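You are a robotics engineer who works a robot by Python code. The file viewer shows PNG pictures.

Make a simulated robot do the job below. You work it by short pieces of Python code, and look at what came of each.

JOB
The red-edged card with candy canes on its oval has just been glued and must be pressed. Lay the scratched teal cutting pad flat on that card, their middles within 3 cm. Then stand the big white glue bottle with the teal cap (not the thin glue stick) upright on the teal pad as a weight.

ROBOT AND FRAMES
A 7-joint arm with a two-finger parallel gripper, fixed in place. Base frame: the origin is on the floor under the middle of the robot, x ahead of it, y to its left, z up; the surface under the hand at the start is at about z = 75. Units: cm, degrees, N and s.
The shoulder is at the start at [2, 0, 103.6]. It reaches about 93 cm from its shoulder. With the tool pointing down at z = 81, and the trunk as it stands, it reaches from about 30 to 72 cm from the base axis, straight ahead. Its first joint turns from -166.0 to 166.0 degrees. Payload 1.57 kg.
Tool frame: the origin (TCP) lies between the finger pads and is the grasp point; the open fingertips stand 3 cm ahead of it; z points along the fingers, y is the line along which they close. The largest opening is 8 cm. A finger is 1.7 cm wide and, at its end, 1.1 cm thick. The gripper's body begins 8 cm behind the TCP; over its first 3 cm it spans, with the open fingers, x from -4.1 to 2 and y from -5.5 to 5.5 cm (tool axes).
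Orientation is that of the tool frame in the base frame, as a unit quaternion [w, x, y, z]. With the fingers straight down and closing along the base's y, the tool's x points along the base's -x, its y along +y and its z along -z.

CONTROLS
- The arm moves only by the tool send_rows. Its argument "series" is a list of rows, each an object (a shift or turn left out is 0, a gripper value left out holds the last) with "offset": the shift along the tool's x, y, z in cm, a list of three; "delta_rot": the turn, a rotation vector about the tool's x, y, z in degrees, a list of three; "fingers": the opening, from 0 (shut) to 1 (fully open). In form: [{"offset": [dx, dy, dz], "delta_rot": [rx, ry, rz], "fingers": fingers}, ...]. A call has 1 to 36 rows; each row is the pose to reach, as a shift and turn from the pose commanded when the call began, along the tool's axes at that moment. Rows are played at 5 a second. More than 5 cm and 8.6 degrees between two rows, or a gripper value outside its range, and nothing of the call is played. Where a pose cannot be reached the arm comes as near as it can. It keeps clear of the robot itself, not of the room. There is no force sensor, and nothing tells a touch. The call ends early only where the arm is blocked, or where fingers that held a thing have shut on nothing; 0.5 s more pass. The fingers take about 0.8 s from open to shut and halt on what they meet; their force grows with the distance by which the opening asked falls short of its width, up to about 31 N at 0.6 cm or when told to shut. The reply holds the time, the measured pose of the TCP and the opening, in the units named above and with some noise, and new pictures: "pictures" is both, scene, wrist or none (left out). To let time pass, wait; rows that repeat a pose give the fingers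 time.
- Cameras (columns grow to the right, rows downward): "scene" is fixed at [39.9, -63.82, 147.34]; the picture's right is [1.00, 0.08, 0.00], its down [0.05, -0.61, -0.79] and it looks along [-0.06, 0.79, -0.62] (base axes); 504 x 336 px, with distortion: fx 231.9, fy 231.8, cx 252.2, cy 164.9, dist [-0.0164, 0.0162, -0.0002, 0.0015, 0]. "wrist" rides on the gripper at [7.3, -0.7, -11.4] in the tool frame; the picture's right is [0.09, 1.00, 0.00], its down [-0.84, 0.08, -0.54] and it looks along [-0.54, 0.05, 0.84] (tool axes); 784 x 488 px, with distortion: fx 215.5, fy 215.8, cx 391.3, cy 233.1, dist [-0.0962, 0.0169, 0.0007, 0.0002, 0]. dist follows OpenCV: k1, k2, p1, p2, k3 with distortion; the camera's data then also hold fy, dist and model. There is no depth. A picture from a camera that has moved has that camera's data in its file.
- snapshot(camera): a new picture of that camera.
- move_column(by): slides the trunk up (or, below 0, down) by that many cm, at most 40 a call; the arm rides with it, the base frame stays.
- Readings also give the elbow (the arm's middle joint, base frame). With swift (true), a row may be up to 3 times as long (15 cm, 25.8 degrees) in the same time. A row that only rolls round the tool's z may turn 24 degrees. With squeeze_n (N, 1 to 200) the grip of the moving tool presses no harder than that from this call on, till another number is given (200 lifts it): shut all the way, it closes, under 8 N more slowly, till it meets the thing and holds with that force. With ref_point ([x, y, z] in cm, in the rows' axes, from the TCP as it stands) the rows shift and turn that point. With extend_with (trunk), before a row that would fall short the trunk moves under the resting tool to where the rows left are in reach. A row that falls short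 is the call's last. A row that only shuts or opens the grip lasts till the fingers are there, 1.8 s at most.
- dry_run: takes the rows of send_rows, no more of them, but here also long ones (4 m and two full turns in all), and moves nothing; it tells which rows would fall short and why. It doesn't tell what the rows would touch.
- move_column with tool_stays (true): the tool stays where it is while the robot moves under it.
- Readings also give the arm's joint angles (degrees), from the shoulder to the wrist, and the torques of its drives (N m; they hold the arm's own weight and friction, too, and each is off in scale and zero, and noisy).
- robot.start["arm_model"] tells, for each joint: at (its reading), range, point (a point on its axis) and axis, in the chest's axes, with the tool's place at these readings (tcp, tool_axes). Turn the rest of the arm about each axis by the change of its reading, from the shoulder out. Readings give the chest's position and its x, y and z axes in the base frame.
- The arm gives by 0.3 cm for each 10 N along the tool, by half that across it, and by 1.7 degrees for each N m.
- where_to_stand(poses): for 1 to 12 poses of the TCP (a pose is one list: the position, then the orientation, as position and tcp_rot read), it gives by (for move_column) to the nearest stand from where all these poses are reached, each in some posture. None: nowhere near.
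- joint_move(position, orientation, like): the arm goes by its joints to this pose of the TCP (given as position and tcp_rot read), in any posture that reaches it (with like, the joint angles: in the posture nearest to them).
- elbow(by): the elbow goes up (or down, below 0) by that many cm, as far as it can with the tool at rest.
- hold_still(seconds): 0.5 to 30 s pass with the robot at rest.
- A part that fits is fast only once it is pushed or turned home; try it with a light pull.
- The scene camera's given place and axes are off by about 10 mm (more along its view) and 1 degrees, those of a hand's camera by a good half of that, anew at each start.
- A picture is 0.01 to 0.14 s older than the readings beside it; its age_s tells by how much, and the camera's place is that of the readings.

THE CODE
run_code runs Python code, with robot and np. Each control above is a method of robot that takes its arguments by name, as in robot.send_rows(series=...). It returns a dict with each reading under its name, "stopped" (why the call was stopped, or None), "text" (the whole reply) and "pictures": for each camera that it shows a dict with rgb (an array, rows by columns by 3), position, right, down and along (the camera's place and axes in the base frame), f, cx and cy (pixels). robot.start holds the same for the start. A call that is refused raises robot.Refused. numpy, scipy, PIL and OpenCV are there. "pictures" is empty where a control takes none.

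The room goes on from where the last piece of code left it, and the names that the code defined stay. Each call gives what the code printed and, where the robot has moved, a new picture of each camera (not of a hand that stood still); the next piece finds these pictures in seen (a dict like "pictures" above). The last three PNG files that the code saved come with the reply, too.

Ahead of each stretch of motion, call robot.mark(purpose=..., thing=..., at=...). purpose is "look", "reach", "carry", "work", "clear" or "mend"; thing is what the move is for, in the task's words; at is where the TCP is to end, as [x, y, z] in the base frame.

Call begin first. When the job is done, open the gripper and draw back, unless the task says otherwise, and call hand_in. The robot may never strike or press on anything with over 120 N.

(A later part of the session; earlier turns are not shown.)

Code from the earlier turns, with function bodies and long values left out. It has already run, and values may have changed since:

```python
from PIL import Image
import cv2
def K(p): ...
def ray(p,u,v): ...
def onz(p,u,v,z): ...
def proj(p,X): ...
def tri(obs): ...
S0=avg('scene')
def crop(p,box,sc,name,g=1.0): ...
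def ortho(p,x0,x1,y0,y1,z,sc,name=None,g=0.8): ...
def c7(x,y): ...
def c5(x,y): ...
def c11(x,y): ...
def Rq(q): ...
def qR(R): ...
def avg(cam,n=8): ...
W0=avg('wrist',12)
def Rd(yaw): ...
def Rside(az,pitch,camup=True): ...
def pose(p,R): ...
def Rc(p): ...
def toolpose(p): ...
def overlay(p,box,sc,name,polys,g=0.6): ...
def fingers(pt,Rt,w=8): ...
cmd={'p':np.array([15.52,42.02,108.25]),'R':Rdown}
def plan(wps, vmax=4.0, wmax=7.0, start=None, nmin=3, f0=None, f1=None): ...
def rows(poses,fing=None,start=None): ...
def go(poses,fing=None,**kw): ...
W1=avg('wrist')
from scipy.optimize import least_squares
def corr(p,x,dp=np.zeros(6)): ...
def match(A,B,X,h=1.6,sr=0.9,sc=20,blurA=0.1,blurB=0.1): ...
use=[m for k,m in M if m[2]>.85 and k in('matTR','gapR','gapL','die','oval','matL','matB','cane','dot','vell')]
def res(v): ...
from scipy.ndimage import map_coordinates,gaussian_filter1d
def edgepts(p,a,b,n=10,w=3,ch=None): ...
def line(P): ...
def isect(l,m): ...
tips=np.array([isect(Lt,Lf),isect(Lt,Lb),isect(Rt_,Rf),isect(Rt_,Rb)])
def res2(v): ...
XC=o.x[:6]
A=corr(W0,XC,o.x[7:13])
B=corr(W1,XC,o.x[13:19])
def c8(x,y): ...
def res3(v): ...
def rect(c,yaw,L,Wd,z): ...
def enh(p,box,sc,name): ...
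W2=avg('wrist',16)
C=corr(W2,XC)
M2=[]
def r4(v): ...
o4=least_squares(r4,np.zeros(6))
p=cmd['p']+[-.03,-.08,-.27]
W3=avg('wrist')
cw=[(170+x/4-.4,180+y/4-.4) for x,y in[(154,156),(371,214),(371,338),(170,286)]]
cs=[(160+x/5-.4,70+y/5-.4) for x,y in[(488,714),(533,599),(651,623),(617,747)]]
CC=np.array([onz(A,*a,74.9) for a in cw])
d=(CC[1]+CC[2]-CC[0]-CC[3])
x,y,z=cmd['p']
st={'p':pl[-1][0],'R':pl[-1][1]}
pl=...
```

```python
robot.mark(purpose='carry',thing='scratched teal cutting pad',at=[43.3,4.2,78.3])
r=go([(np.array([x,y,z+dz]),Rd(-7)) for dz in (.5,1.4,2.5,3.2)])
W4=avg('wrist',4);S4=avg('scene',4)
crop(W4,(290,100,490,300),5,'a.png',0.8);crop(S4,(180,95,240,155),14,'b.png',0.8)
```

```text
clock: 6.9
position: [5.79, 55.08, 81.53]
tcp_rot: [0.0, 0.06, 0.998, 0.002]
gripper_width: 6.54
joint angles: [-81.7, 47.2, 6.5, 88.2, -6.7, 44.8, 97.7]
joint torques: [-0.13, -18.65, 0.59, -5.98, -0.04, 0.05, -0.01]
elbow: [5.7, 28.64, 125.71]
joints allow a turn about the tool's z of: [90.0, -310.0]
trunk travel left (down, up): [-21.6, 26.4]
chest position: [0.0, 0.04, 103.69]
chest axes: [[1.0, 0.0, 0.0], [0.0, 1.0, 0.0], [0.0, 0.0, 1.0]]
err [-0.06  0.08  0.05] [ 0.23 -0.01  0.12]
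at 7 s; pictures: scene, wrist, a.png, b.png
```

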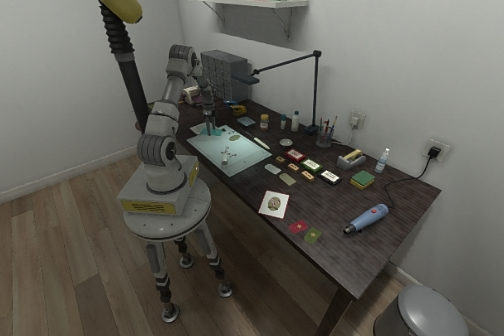

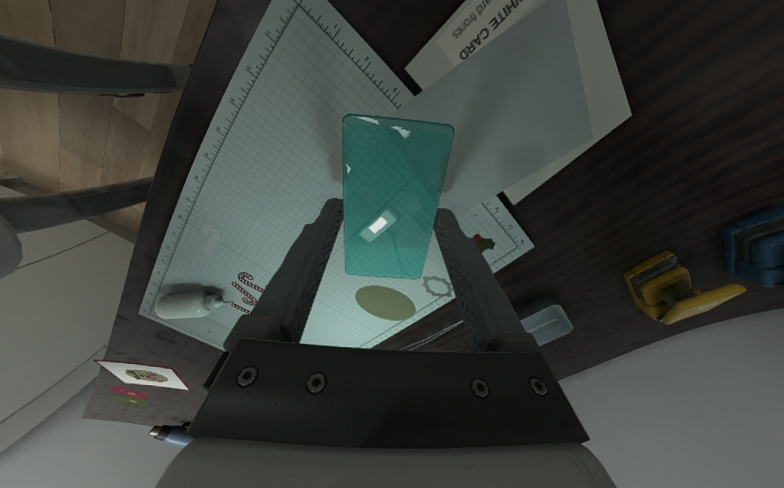

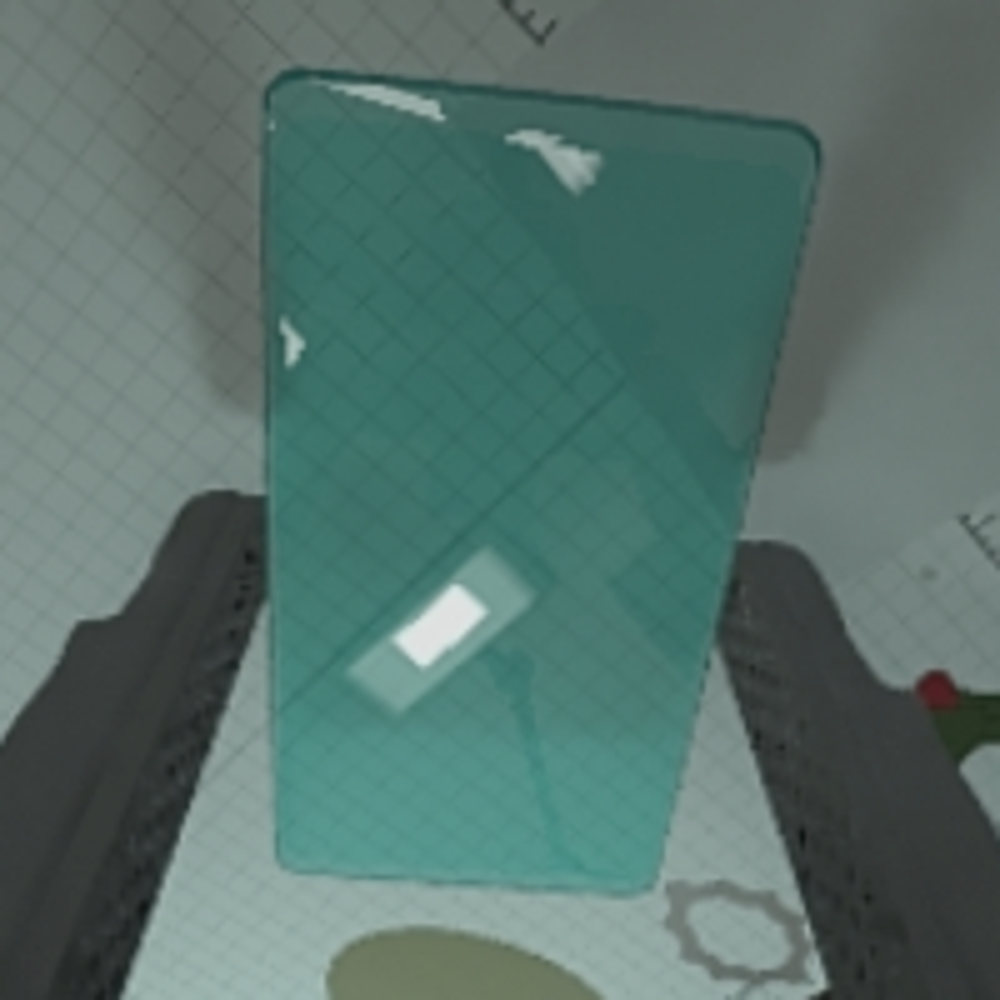

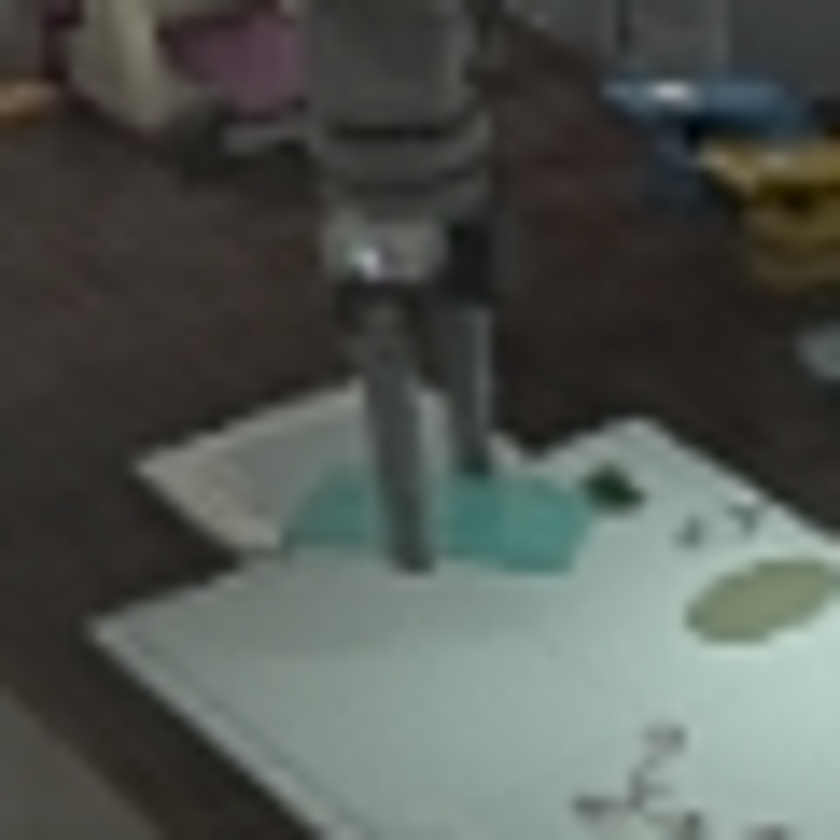

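```python
pl=plan([([8,46,85.5],Rd(-17)),([18,34.5,86],Rd(-38)),([31,24,86],Rd(-64)),([40.3,11.5,84.8],Rd(-91)),([43.3,4.2,81.5],Rd(-102.5))],vmax=4.0)
d=robot.dry_run(series=rows(pl));print(len(pl),d['text'])
if 'every row' in d['text']:
    r=go(pl)
    W5=avg('wrist');S5=avg('scene')
    crop(W5,(270,80,510,310),5,'a.png',0.8);crop(S5,(230,150,330,240),10,'b.png',0.8)
```

```text
20 every row is in reach
clock: 8.7
position: [12.74, 39.51, 86.06]
tcp_rot: [0.0, 0.246, 0.969, 0.003]
gripper_width: 4.52
joint angles: [-73.9, 25.8, 1.1, 119.6, -0.9, 34.2, 104.0]
joint torques: [0.68, -12.47, 0.17, -4.42, -0.08, -0.1, -0.11]
elbow: [7.18, 18.18, 134.78]
joints allow a turn about the tool's z of: [90.0, -330.0]
trunk travel left (down, up): [-21.6, 26.4]
chest position: [0.0, 0.04, 103.69]
chest axes: [[1.0, 0.0, 0.0001], [0.0, 1.0, 0.0], [-0.0001, 0.0, 1.0]]
stopped in row 6: the held thing left the tool; the commanded pose is now the measured one
err [-30.56  35.31   4.56] [ 0.23 -0.29 74.01]
STOPPED stopped in row 6: the held thing left the tool; the commanded pose is now the measured one
at 11 s; pictures: scene, wrist, a.png, b.png
```

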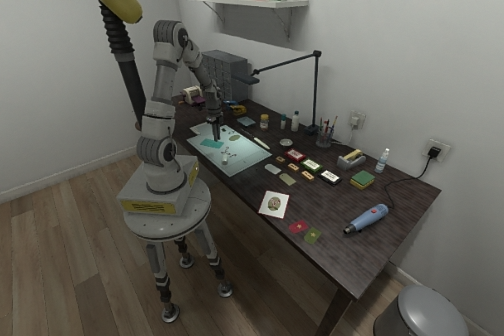

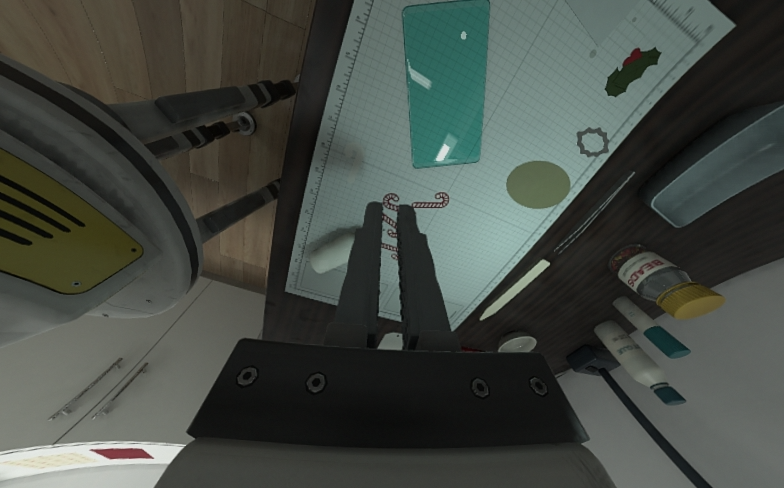

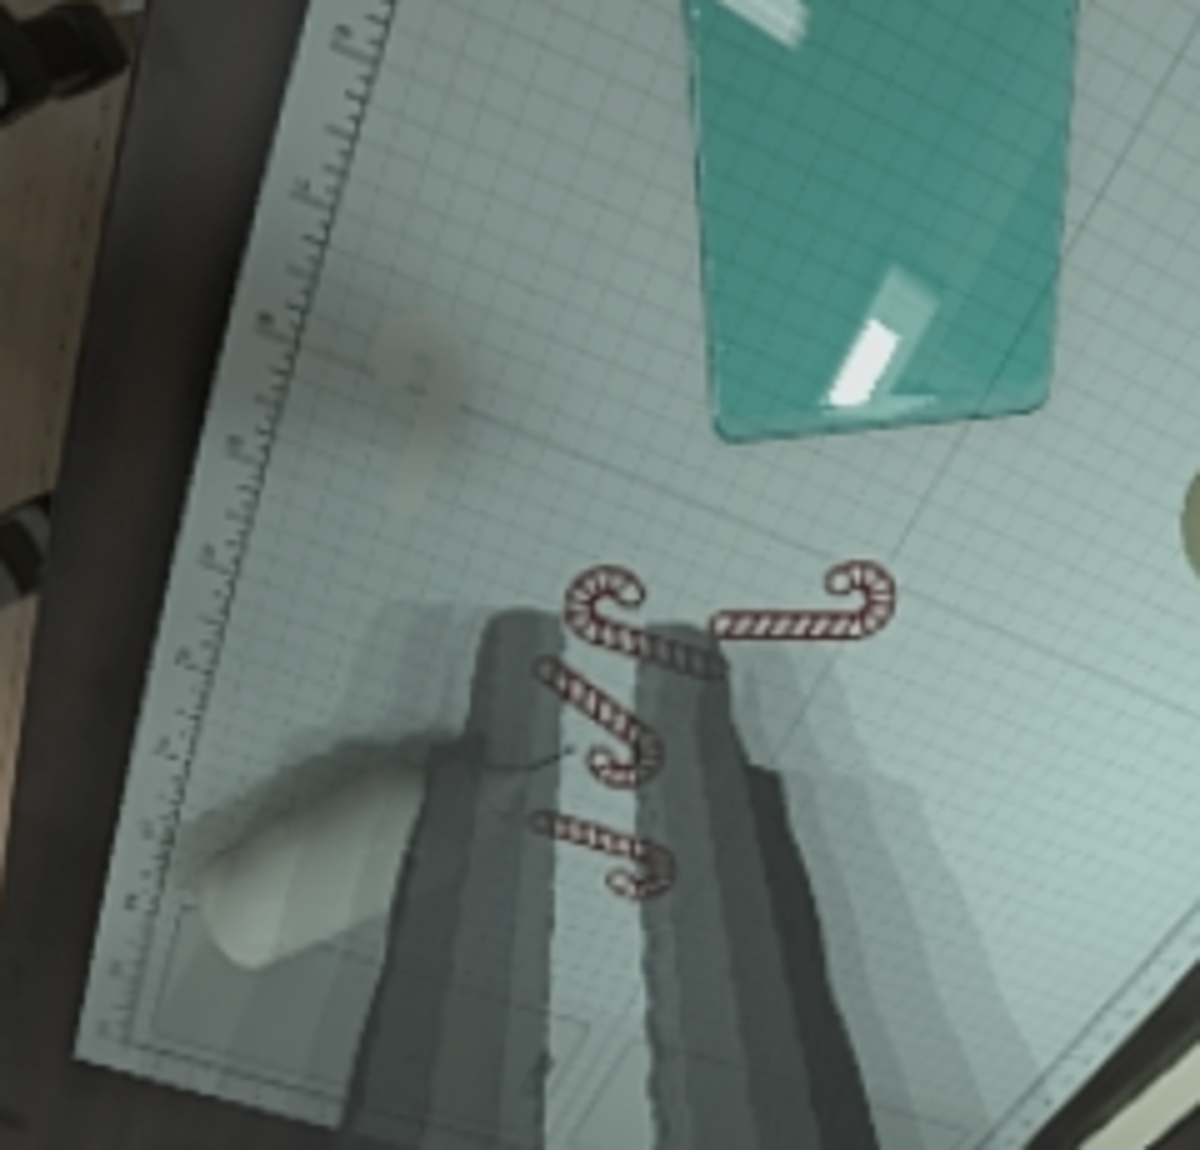

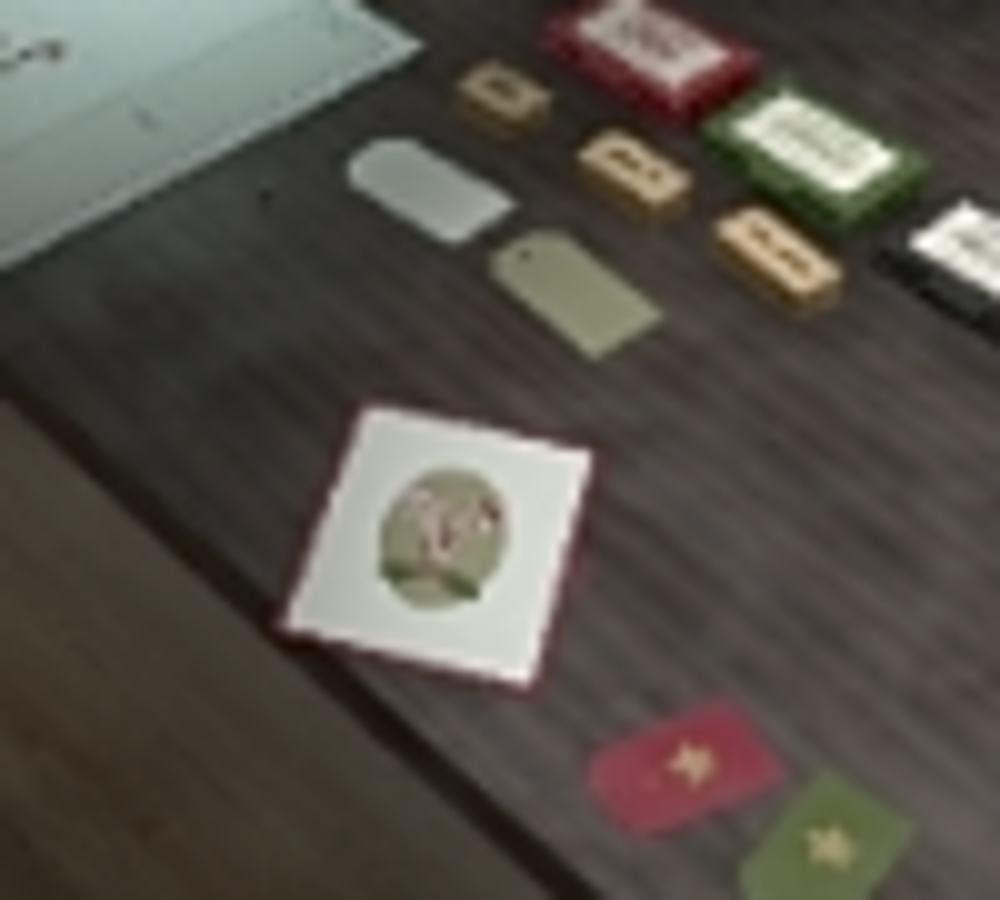

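```python
def c6(x,y): return (290+(x+.5)/6-.5,100+(y+.5)/6-.5)
segs=[((400,84),(930,143)),((978,230),(900,600)),((855,810),(800,1020)),((740,1074),(380,1050)),((328,1000),(324,760)),((318,560),(315,160))]
for nm,Wk in(('W2',W2),('W3',W3),('W4',W4)):
    E=[edgepts(Wk,c6(*a),c6(*b),40,3,0) for a,b in segs]
    print(nm,[e.mean(0).round(2).tolist() for e in E])
    print('  fingers',edgepts(Wk,c6(200,620),c6(150,720),20,3).mean(0),edgepts(Wk,c6(1000,710),c6(1040,790),20,3).mean(0),edgepts(Wk,c6(70,800),c6(10,880),20,3).mean(0),edgepts(Wk,c6(1120,870),c6(1180,960),20,3).mean(0))
W5=avg('wrist');S5=avg('scene')
D=corr(W5,XC)
ortho(D,-5,25,30,62,75.27,35,'a.png')
a=np.hstack([W3['rgb'][180:250,315:375],W3['rgb'][180:250,405:465]]);b=np.hstack([W4['rgb'][180:250,315:375],W4['rgb'][180:250,405:465]])
im=Image.fromarray((255*(np.vstack([a,b])/255.)**.6).astype(np.uint8));im.resize((im.width*9,im.height*9),Image.BICUBIC).save('b.png')
crop(W5,(340,180,440,360),7,'c.png',0.55)
```

```text
W2 [[400.48, 117.9], [445.91, 168.71], [426.28, 251.76], [382.91, 276.72], [343.18, 246.26], [341.87, 159.59]]
  fingers [316.98 210.37] [460.01 224.37] [297.66 240.64] [480.88 252.33]
W3 [[400.46, 118.09], [446.05, 168.74], [426.78, 251.9], [382.89, 276.95], [343.71, 246.25], [341.95, 159.59]]
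  fingers [319.62 211.68] [459.03 224.86] [295.48 239.01] [481.06 252.21]
W4 [[400.44, 118.3], [446.06, 168.75], [426.75, 251.89], [382.89, 276.96], [343.72, 246.25], [341.95, 159.59]]
  fingers [319.84 211.8 ] [458.84 224.96] [295.72 239.19] [480.92 252.3 ]
at 11 s; pictures: a.png, b.png, c.png
```

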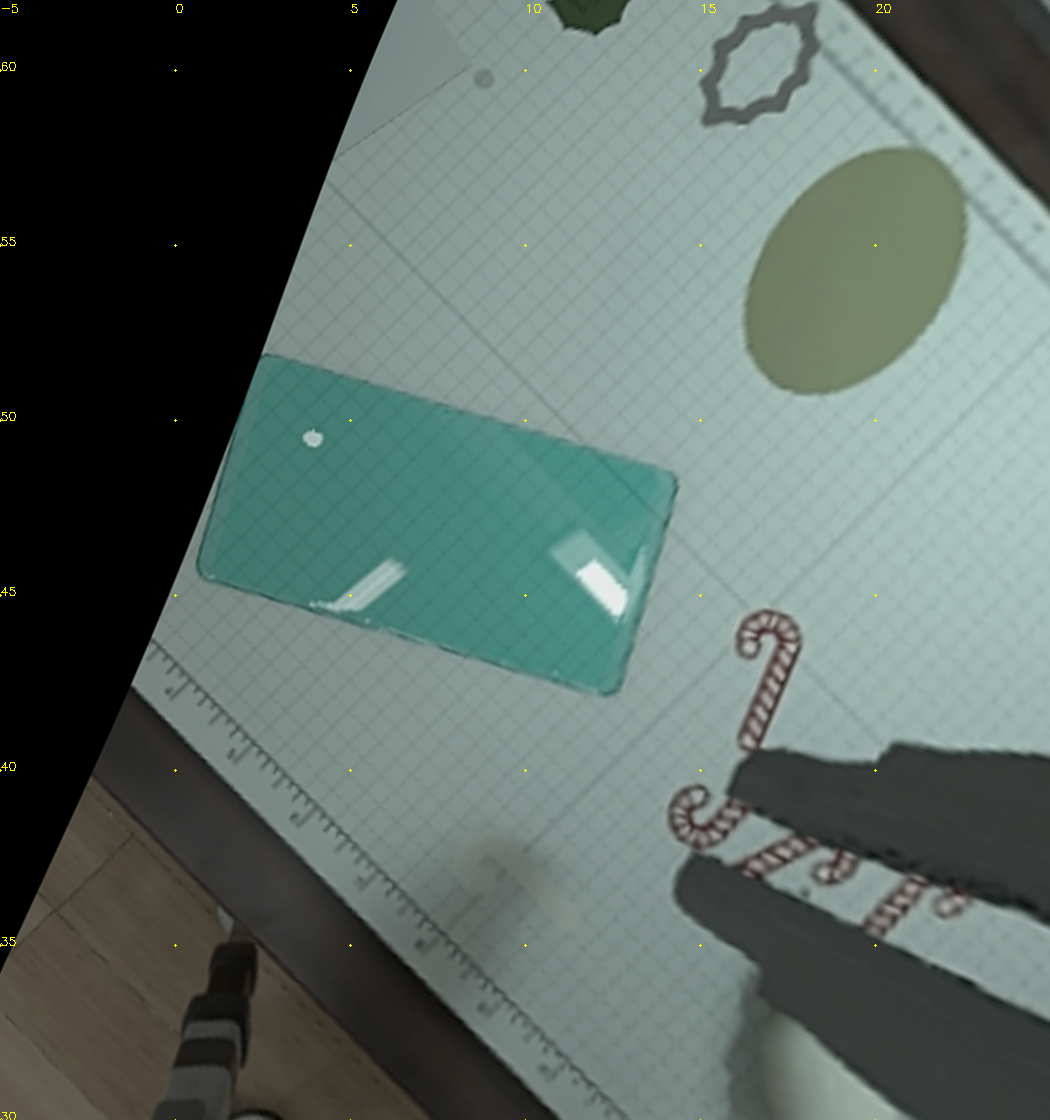

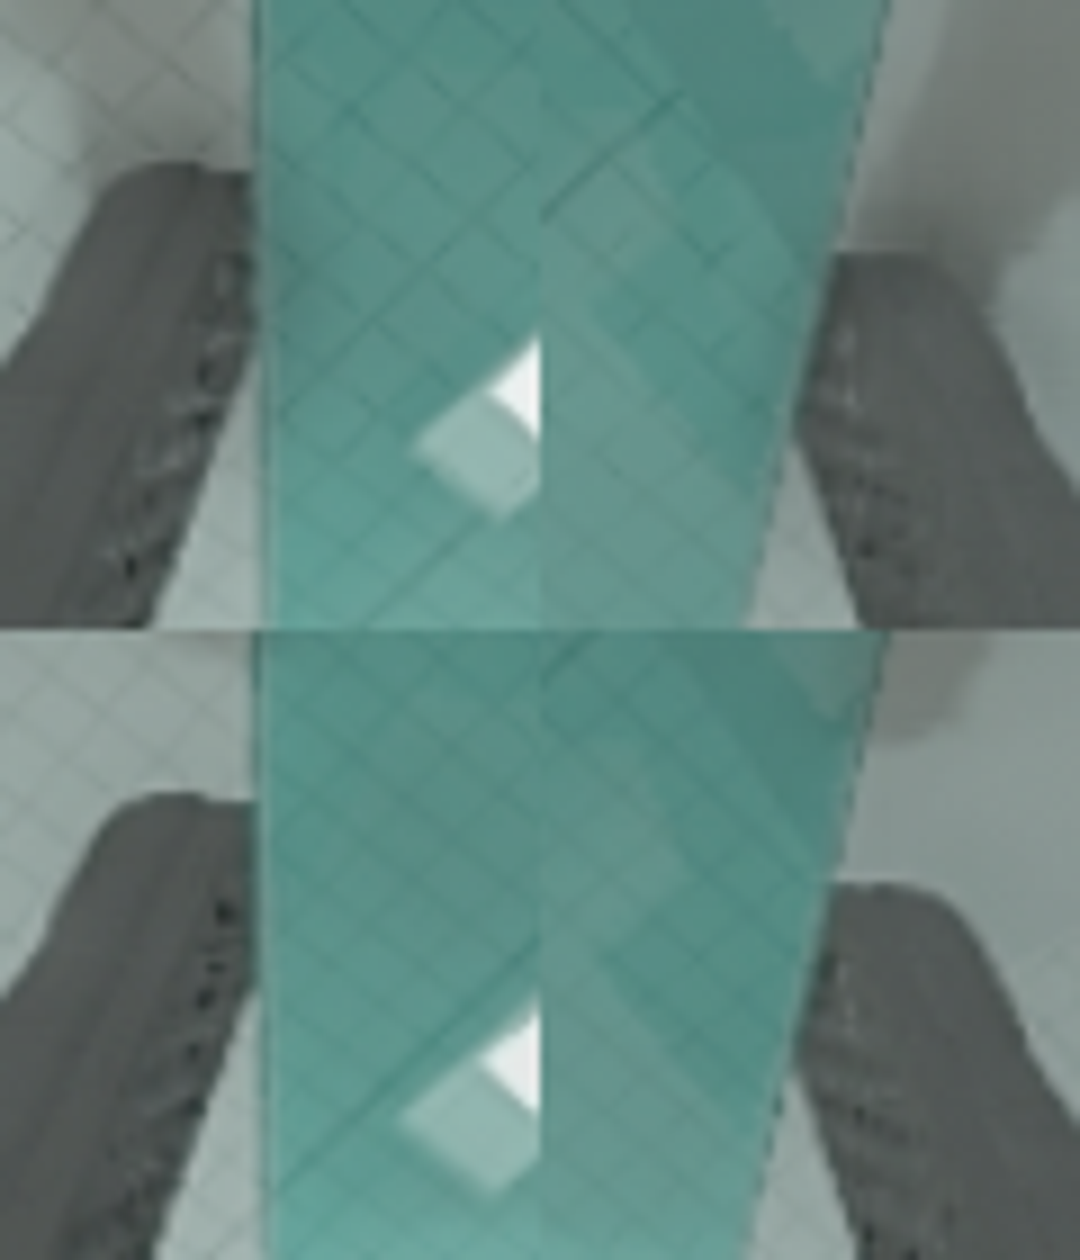

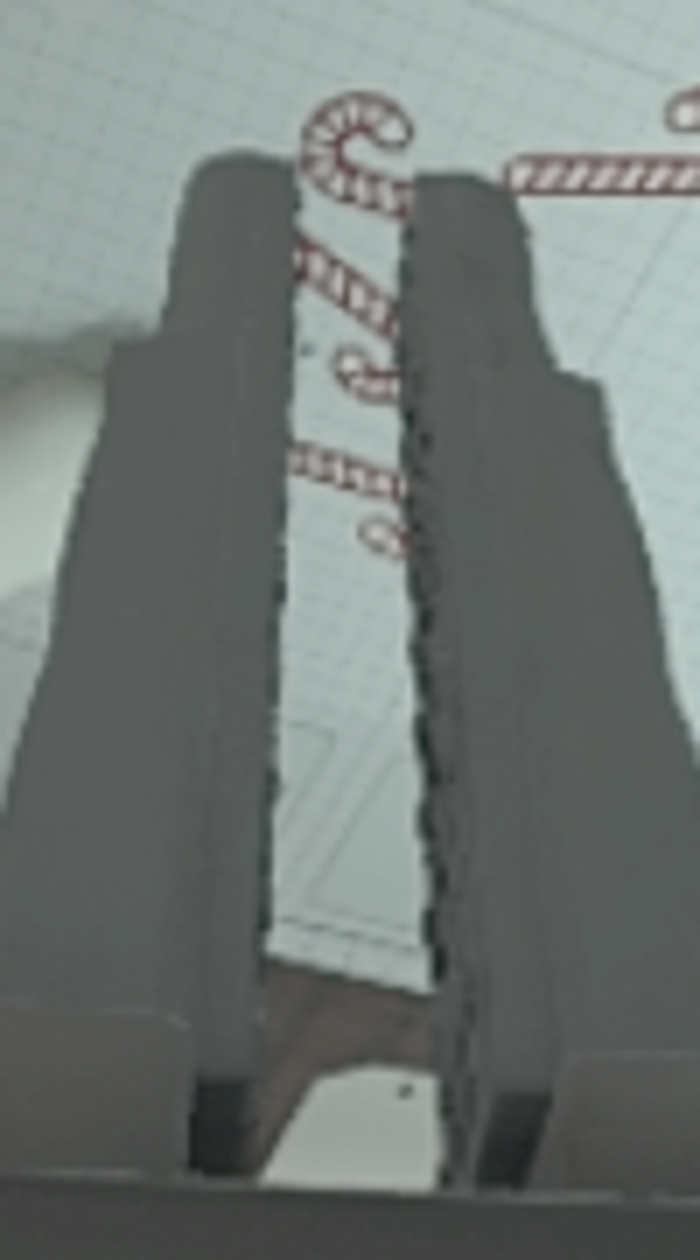

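```python
# recalibrate with the touch height (mat 75.6) and the new view
M5=[]
for x_,y_,h in [(17.0,60,2),(19.6,54.1,3.6),(17,43,1.5),(11.5,63,2.3),(11.6,68.8,1.5),(22,19.8,1.5)]:
    m=match(A,D,[x_,y_,75.27],h,sr=.9,blurA=.08,blurB=.14)
    if m and m[2]>.85:M5.append(m)
print(len(M5))
def res5(v):
    x=v[:6];a=corr(W0,x,v[6:12]);b=corr(W1,x,v[12:18]);c=corr(W2,x,v[18:24]);d=corr(W5,x,v[24:30]);o=[]
    for m in use: o+=list((proj(a,onz(b,*m[1],75.6))[0]-m[0])/0.15)
    for m in M2: o+=list((proj(b,onz(c,*m[1],75.6))[0]-m[0])/0.15)
    for m in M5: o+=list((proj(a,onz(d,*m[1],75.6))[0]-m[0])/0.15)
    pt,Rt=toolpose(W1);h=v[30];ww=v[31]
    T=Rt.apply([[h,-ww,3],[-h,-ww,3],[h,ww,3],[-h,ww,3]])+pt
    o+=list(((proj(corr(W1,x),T)-tips)/0.6).ravel())
    return np.r_[o,v[:6]/.5,v[6:30]/np.tile([.05]*3+[.08]*3,4)]
o5=least_squares(res5,np.r_[XC,np.zeros(24),.8,4.1]);print(o5.x,o5.fun.std())
XC=o5.x[:6];A=corr(W0,XC,o5.x[6:12]);B=corr(W1,XC,o5.x[12:18]);C=corr(W2,XC,o5.x[18:24]);D=corr(W5,XC,o5.x[24:30])
def prof(p,c,yaw,z,ts,us):
    a=np.radians(yaw);u=np.array([np.cos(a),np.sin(a),0]);n=np.array([-u[1],u[0],0]);out=[]
    for t in ts:
        uv=proj(p,np.array([c[0],c[1],z])+t*n+np.outer(us,u))
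        out.append([map_coordinates(p['rgb'][...,k].astype(float),[uv[:,1],uv[:,0]],order=1).mean() for k in range(2)])
    return np.array(out)
ts=np.arange(2.9,3.7,.05)
for sg in(-1,1):
    print(np.c_[sg*ts,prof(C,(5.85,55),-7,75.9,sg*ts,np.linspace(-4,-1.5,40)),prof(B,(5.85,55),-7,75.9,sg*ts,np.linspace(-4,-1.5,40)),prof(A,(5.85,55),-7,75.9,sg*ts,np.linspace(-4,4,40))].round(2))
im=ortho(C,3,16,47,60,75.6,80).astype(np.float32)[...,1];im=im/cv2.GaussianBlur(im,(0,0),14)
Image.fromarray(np.clip((im-1)*1500+128,0,255).astype(np.uint8)).save('a.png')
crop(W5,(395,0,500,175),7,'b.png',0.8)
```

```text
6
[-0.2  -0.11  0.4  -0.39  0.5  -0.7  -0.02  0.02 -0.    0.04  0.04 -0.03
 -0.03 -0.    0.03 -0.01  0.03  0.05  0.05  0.01 -0.04  0.03 -0.02 -0.13
  0.   -0.02  0.01 -0.06 -0.01  0.12  0.79  4.1 ] 0.5483073948196571
[[ -2.9   38.33  87.37  41.3   92.32  47.81 101.02]
 [ -2.95  38.41  87.49  41.13  92.63  49.12 101.39]
 [ -3.    38.69  87.67  41.33  93.2   51.43 102.48]
 [ -3.05  39.07  87.64  41.58  93.54  54.93 104.37]
 [ -3.1   39.77  87.3   42.24  93.59  59.01 106.47]
 [ -3.15  41.73  87.11  44.12  93.68  63.21 108.34]
 [ -3.2   49.85  91.42  48.21  94.53  67.04 109.5 ]
 [ -3.25  50.6   87.37  55.24  96.31  70.58 110.17]
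 [ -3.3   54.6   85.67  63.09  98.03  74.55 111.17]
 [ -3.35  71.18  96.02  71.51 100.01  79.54 113.17]
 [ -3.4   90.34 110.66  82.65 105.83  85.23 115.97]
 [ -3.45  96.98 114.81  96.39 115.84  90.92 118.97]
 [ -3.5   98.69 115.45 100.59 118.31  96.15 121.78]
 [ -3.55  98.56 115.12 101.22 118.01 100.42 124.01]
 [ -3.6   98.42 115.08 101.27 118.01 103.69 125.6 ]
 [ -3.65  98.24 114.92 101.42 118.14 106.02 126.62]
 [ -3.7   98.1  114.72 101.81 118.47 107.38 127.03]]
[[  2.9   40.18  84.54  40.58  88.05  48.13  97.35]
 [  2.95  40.53  84.68  40.81  88.18  49.02  96.92]
 [  3.    40.7   84.66  41.16  88.06  50.25  96.46]
 [  3.05  40.77  84.35  42.    87.78  52.07  96.18]
 [  3.1   41.86  84.19  44.04  87.62  54.74  96.42]
 [  3.15  44.31  83.9   45.91  86.12  58.67  97.64]
 [  3.2   47.65  82.56  49.34  84.82  63.83  99.92]
 [  3.25  49.45  78.34  55.73  85.71  70.12 103.27]
 [  3.3   62.35  85.1   66.02  90.55  76.85 107.11]
 [  3.35  78.24  96.11  80.12 100.23  83.32 110.83]
 [  3.4   83.91  99.12  88.29 105.29  89.04 114.05]
 [  3.45  85.2   99.37  89.89 105.16  93.49 116.36]
 [  3.5   85.72  99.63  90.24 104.8   96.75 117.84]
 [  3.55  86.15 100.07  90.51 104.86  98.86 118.57]
 [  3.6   86.49 100.66  90.87 105.24 100.14 118.8 ]
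 [  3.65  86.71 101.09  91.19 105.73 100.89 118.78]
 [  3.7   86.83 101.24  91.42 106.14 101.3  118.63]]
at 11 s; pictures: a.png, b.png
```

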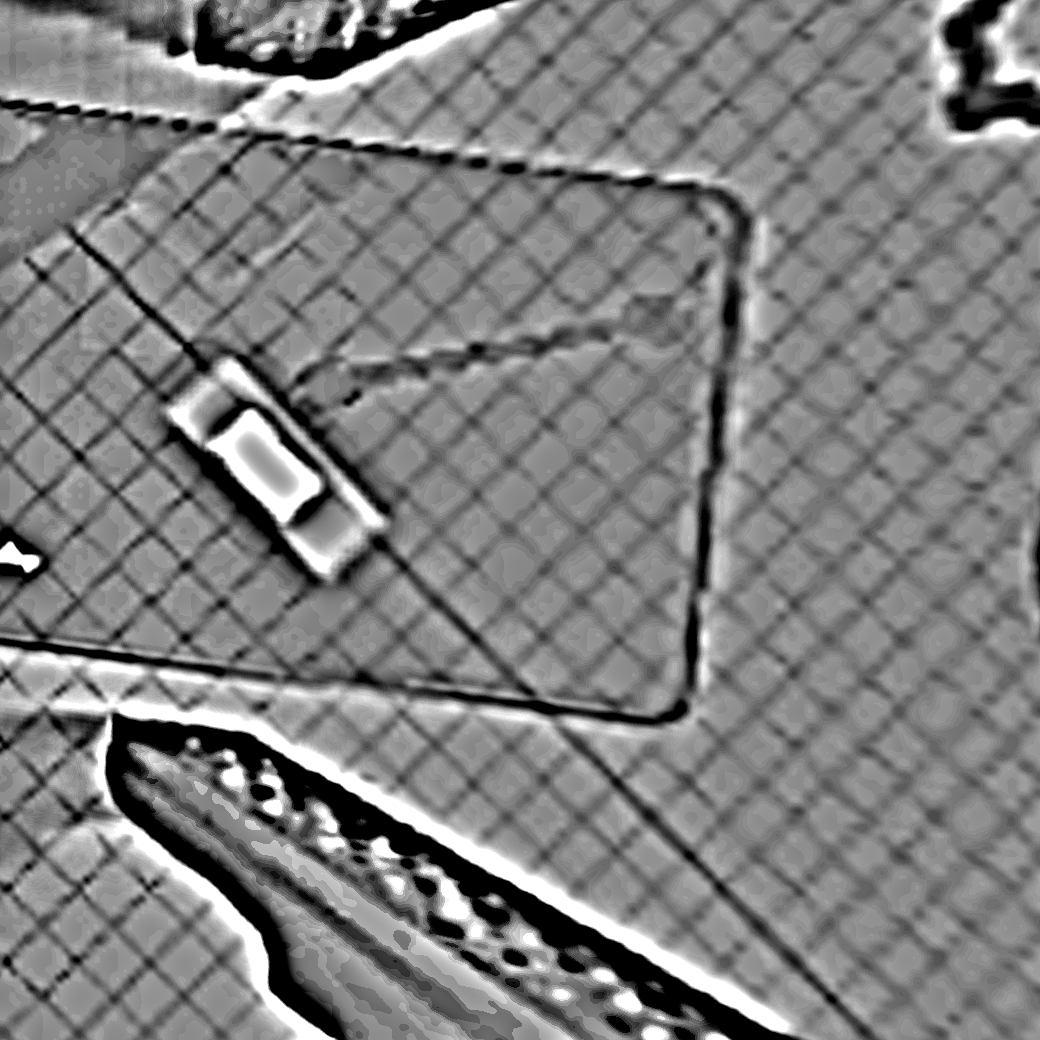

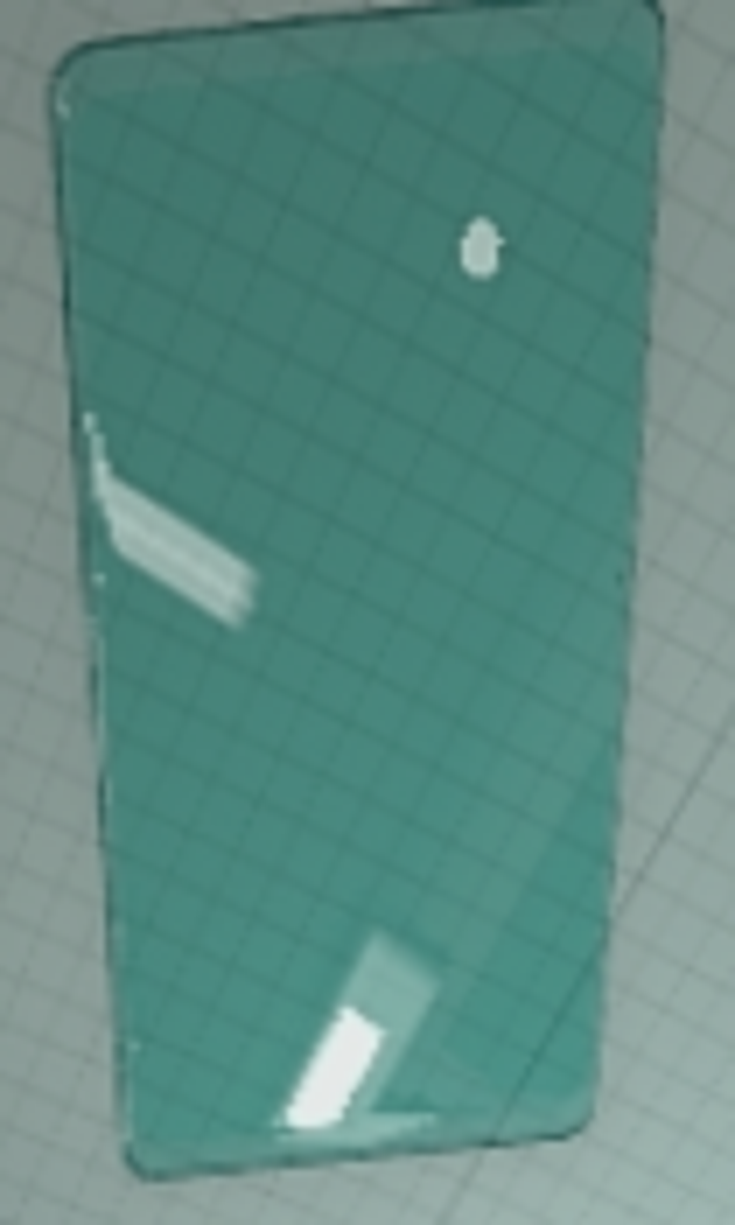

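```python
def c7b(x,y): return (395+(x+.5)/7-.5,(y+.5)/7-.5)
E5=[edgepts(W5,c7b(*a),c7b(*b),20,2.5,0) for a,b in [((110,38),(300,20)),((663,60),(596,1090)),((560,1139),(180,1178)),((123,1130),(53,130))]]
def fitrect(obs,v0,z):
    def f(v):
        c=v[:2];a=np.radians(v[2]);u=np.array([np.cos(a),np.sin(a)]);n=np.array([-u[1],u[0]]);o=[]
        for p,E in obs:
            for e,(dd,hh) in zip(E,[(-u,v[3]),(n,v[4]),(u,v[3]),(-n,v[4])]):
                o+=[(onz(p,*q,z)[:2]-c)@dd-hh/2 for q in e]
        return np.array(o)
    o=least_squares(f,v0,loss='soft_l1',f_scale=.05);return o.x,o.fun.std()
PAD,sd=fitrect([(D,E5)],[7.5,47,-16,12.6,6.6],75.8);print(PAD,sd)
def mirror(p,z):
    q=dict(p);F=np.array([1,1,-1.])
    q['position']=p['position']*F+[0,0,2*z]
    for k in('right','down','along'):q[k]=p[k]*F
    return q
Bm,Cm,Dm=[mirror(p,75.9) for p in(B,C,D)]
def c4(x,y): return (200+(x+.5)/4-.5,(y+.5)/4-.5)
print('light ctr',tri([(Bm,*c4(717,833)),(Cm,*c6(532,724)),(Dm,*c7b(330,1075))]))
print('corner',tri([(Bm,*c4(752,777)),(Cm,*c6(585,632)),(Dm,*c7b(378,928))]))
print('corner2',tri([(Bm,*c4(781,814)),(Cm,*c6(640,688)),(Dm,*c7b(440,982))]))
for xy in[(585,632),(640,688),(483,830),(424,780),(615,790),(675,1020)]:
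    for z_ in(108,110,112):
        X=onz(Cm,*c6(*xy),z_);print(xy,X,(proj(S0,X)[0]-[190,0])*7+3,(proj(A,X)[0]-[400,230])*5+2)
crop(W5,(550,230,784,488),5,'a.png',0.6)
for (a,b) in [(cw[0],(112,349.5))]: print(tri([(A,*a),(B,*b)]))
```

```text
[  7.32  46.96 -16.16  12.58   6.69] 0.02352045468600279
light ctr (array([ 22.31,  51.21, 107.4 ]), [array([-2.3, -0.9]), array([-3.74, -4.48]), array([7.58, 2.99])])
corner (array([ 17.95,  53.6 , 106.11]), [array([-2.44, -1.33]), array([-3.2 , -4.11]), array([7.25, 3.16])])
corner2 (array([ 20.51,  55.38, 106.54]), [array([-2.07, -1.67]), array([-4.18, -4.02]), array([8.02, 3.16])])
(585, 632) [ 19.84  54.24 108.  ] [291.58 574.27] [684.01 308.64]
(585, 632) [ 20.76  54.2  110.  ] [302.75 546.88] [723.4  450.82]
(585, 632) [ 21.69  54.16 112.  ] [314.16 518.87] [765.81 611.02]
(640, 688) [ 22.32  56.37 108.  ] [329.22 565.56] [723.49 411.37]
(640, 688) [ 23.36  56.42 110.  ] [342.29 538.06] [761.4  548.64]
(640, 688) [ 24.39  56.48 112.  ] [355.64 509.98] [801.81 699.74]
(483, 830) [ 28.96  49.66 108.  ] [410.31 599.02] [260.99 612.01]
(483, 830) [ 30.29  49.42 110.  ] [428.73 571.99] [253.38 744.79]
(483, 830) [ 31.61  49.18 112.  ] [447.66 544.24] [244.52 885.28]
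(424, 780) [ 26.42  47.38 108.  ] [370.76 609.38] [178.96 538.19]
(424, 780) [ 27.64  47.04 110.  ] [387.16 582.54] [163.62 678.01]
(424, 780) [ 28.85  46.7  112.  ] [404.03 554.93] [146.27 828.3 ]
(615, 790) [ 27.08  55.31 108.  ] [391.81 571.87] [557.73 563.64]
(615, 790) [ 28.32  55.32 110.  ] [408.47 544.45] [575.14 695.25]
(615, 790) [ 29.56  55.32 112.  ] [425.5  516.41] [592.75 835.79]
(675, 1020) [ 39.9   57.97 108.  ] [567.96 564.38] [444.69 822.69]
(675, 1020) [ 41.7   58.09 110.  ] [594.04 536.87] [449.08 929.76]
(675, 1020) [ 43.5   58.21 112.  ] [620.66 508.78] [ 453.43 1039.27]
(array([36.26, -0.73, 75.16]), [array([-0.08, -0.08]), array([0.15, 0.05])])
at 11 s; pictures: a.png
```

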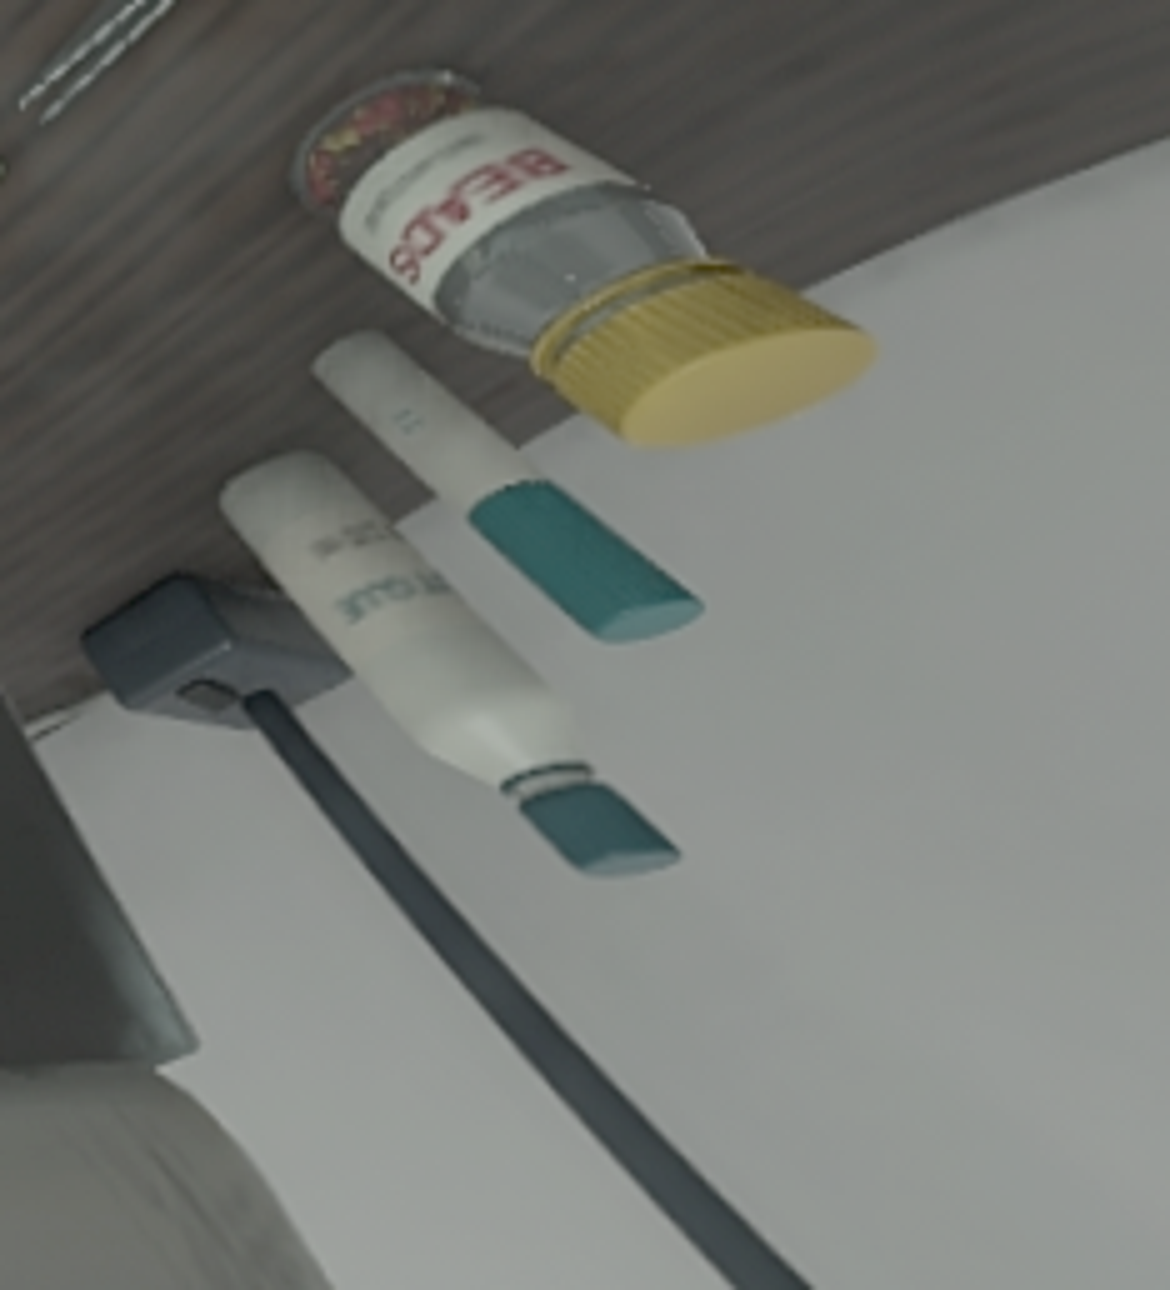

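```python
def mirror2(p,c,n):
    n=n/np.linalg.norm(n);H=np.eye(3)-2*np.outer(n,n);q=dict(p)
    q['position']=H@(p['position']-c)+c
    for k in('right','down','along'):q[k]=H@p[k]
    return q
ob=[(c4(752,777),c6(585,632),c7b(378,928)),(c4(781,814),c6(640,688),c7b(440,982)),(c4(733,802),c6(554,673),c7b(348,1005)),(c4(751,826),c6(589,709),c7b(387,1033))]
def f(v):
    n=np.array([v[0],v[1],1.]);c=np.array([5.85,55,75.95]);b=mirror2(B,c,n);cc=mirror2(C,c,n);o=[]
    for a1,a2,a3 in ob:
        X=onz(Dm,*a3,v[2]);o+=list(proj(b,X)[0]-a1)+list(proj(cc,X)[0]-a2)
    return np.array(o)
ot=least_squares(f,[0,0,109]);print(np.degrees(ot.x[:2]),ot.x[2],ot.fun)
Cm=mirror2(C,np.array([5.85,55,75.95]),np.r_[ot.x[:2],1])
for xy in[(585,632),(640,688),(483,830),(424,780)]:
    X=onz(Cm,*c6(*xy),ot.x[2]);print(xy,X,(proj(S0,X)[0]-[190,0])*7+3,(proj(A,X)[0]-[400,230])*5+2)
print('vellum corner',onz(C,*c6(1120,985),75.6),onz(D,578,52,75.6))
print('cap',tri([(S0,*c7(748,781)),(A,170+1210/4-.4,180+596/4-.4),(D,550+630/5-.4,230+864/5-.4)]))
crop(W5,(530,0,650,90),9,'a.png',0.8)
crop(W2,(380,40,560,240),6,'b.png',0.6)
```

```text
[ 0.43 -6.71] 95.2107482162577 [ 1.6  -0.15  1.12 -0.32  0.42 -0.13 -1.39  0.47  0.47  0.5  -0.26  0.15
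 -0.06 -0.35 -1.74 -0.23]
(585, 632) [14.51 49.89 95.21] [222.65 761.25] [ 296.44 -291.47]
(640, 688) [16.16 51.48 95.21] [247.72 753.13] [ 343.42 -215.37]
(483, 830) [21.86 46.29 95.21] [312.01 784.98] [ 88.33 -26.66]
(424, 780) [20.19 44.45 95.21] [285.71 795.18] [ 26.43 -91.32]
vellum corner [10.76 62.47 75.6 ] [ 8.11 58.53 75.6 ]
cap (array([56.1 , 67.76, 86.98]), [array([-0.2 , -0.28]), array([0.21, 1.16]), array([-4.4 , -3.36])])
at 11 s; pictures: a.png, b.png
```

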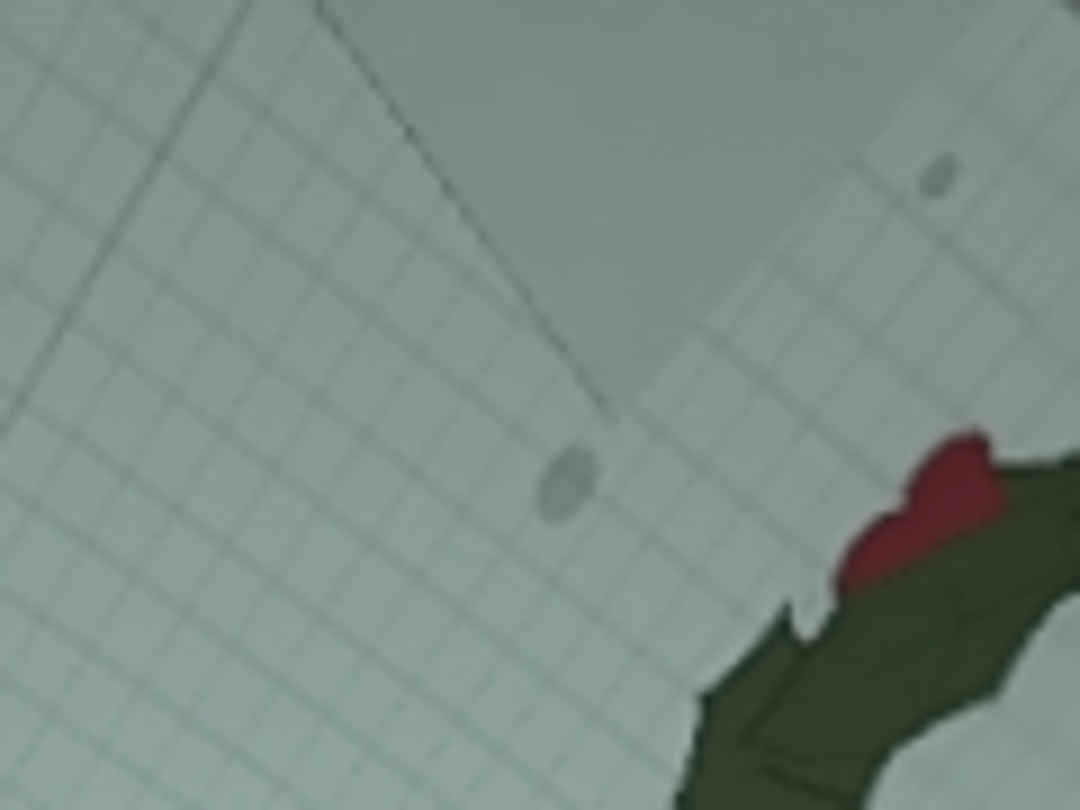

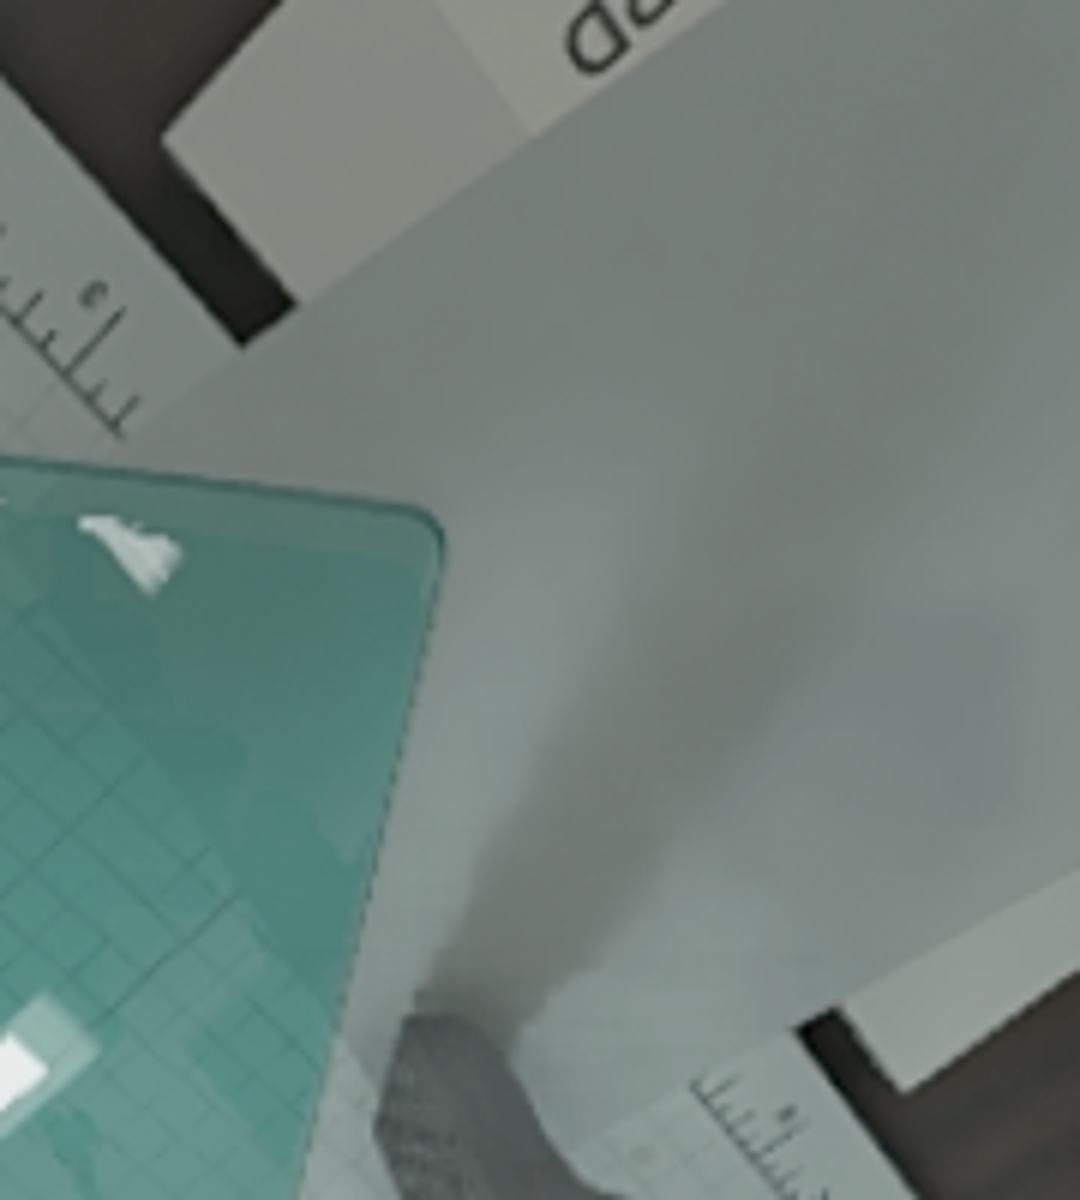

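```python
ot=least_squares(lambda v:f(np.r_[v,109.5]),[0,0]);print(np.degrees(ot.x),ot.fun)
Cm=mirror2(C,np.array([5.85,55,75.95]),np.r_[ot.x[:2],1])
for xy in[(585,632),(640,688),(483,830),(424,780)]:
    X=onz(Cm,*c6(*xy),109.5);print(xy,X,(proj(S0,X)[0]-[190,0])*7+3,(proj(A,X)[0]-[400,230])*5+2)
px,py,pyaw=PAD[:3]
robot.mark(purpose='mend',thing='scratched teal cutting pad',at=[float(px),float(py),78.5])
pl=plan([([px+.3,py-.4,82.5],Rd(pyaw)),([px,py,80.5],Rd(pyaw)),([px,py,78.5],Rd(pyaw))],vmax=2.0,wmax=4)
print(len(pl),np.array([p for p,R in pl]))
r=go(pl,1.0,squeeze_n=200)
W6=avg('wrist',6)
crop(W6,(290,100,490,300),6,'a.png',0.8)
```

```text
[-1.9 -1.4] [ 1.64  1.02  1.21 -2.04  0.66  0.97 -1.27 -1.56  0.2   2.49 -0.36 -0.74
 -0.16  1.58 -1.76 -1.32]
(585, 632) [ 17.91  52.61 109.5 ] [260.48 560.12] [703.59 288.11]
(640, 688) [ 20.3   54.77 109.5 ] [297.94 551.28] [751.74 404.59]
(483, 830) [ 26.93  48.02 109.5 ] [378.56 584.76] [222.03 631.7 ]
(424, 780) [ 24.53  45.67 109.5 ] [339.79 595.49] [118.36 553.59]
10 [[12.44 39.92 86.05]
 [11.73 40.91 85.98]
 [10.65 42.41 85.69]
 [ 9.6  43.85 85.13]
 [ 8.63 45.19 84.26]
 [ 7.82 46.3  83.  ]
 [ 7.37 46.89 81.3 ]
 [ 7.32 46.96 79.75]
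 [ 7.32 46.96 78.81]
 [ 7.32 46.96 78.5 ]]
clock: 13.0
position: [7.32, 47.09, 78.62]
tcp_rot: [0.001, 0.142, 0.99, 0.0]
gripper_width: 8.01
joint angles: [-81.2, 41.9, 3.2, 106.4, -4.4, 31.9, 103.6]
joint torques: [0.89, -14.68, 0.43, -2.85, 0.03, 0.01, -0.12]
elbow: [5.77, 26.19, 128.09]
joints allow a turn about the tool's z of: [90.0, -320.0]
trunk travel left (down, up): [-21.6, 26.4]
chest position: [0.0, 0.03, 103.71]
chest axes: [[1.0, 0.0, 0.0], [0.0, 1.0, 0.0002], [0.0, -0.0002, 1.0]]
err [0.   0.13 0.12] [-0.02 -0.11 -0.16]
at 13 s; pictures: scene, wrist, a.png
```

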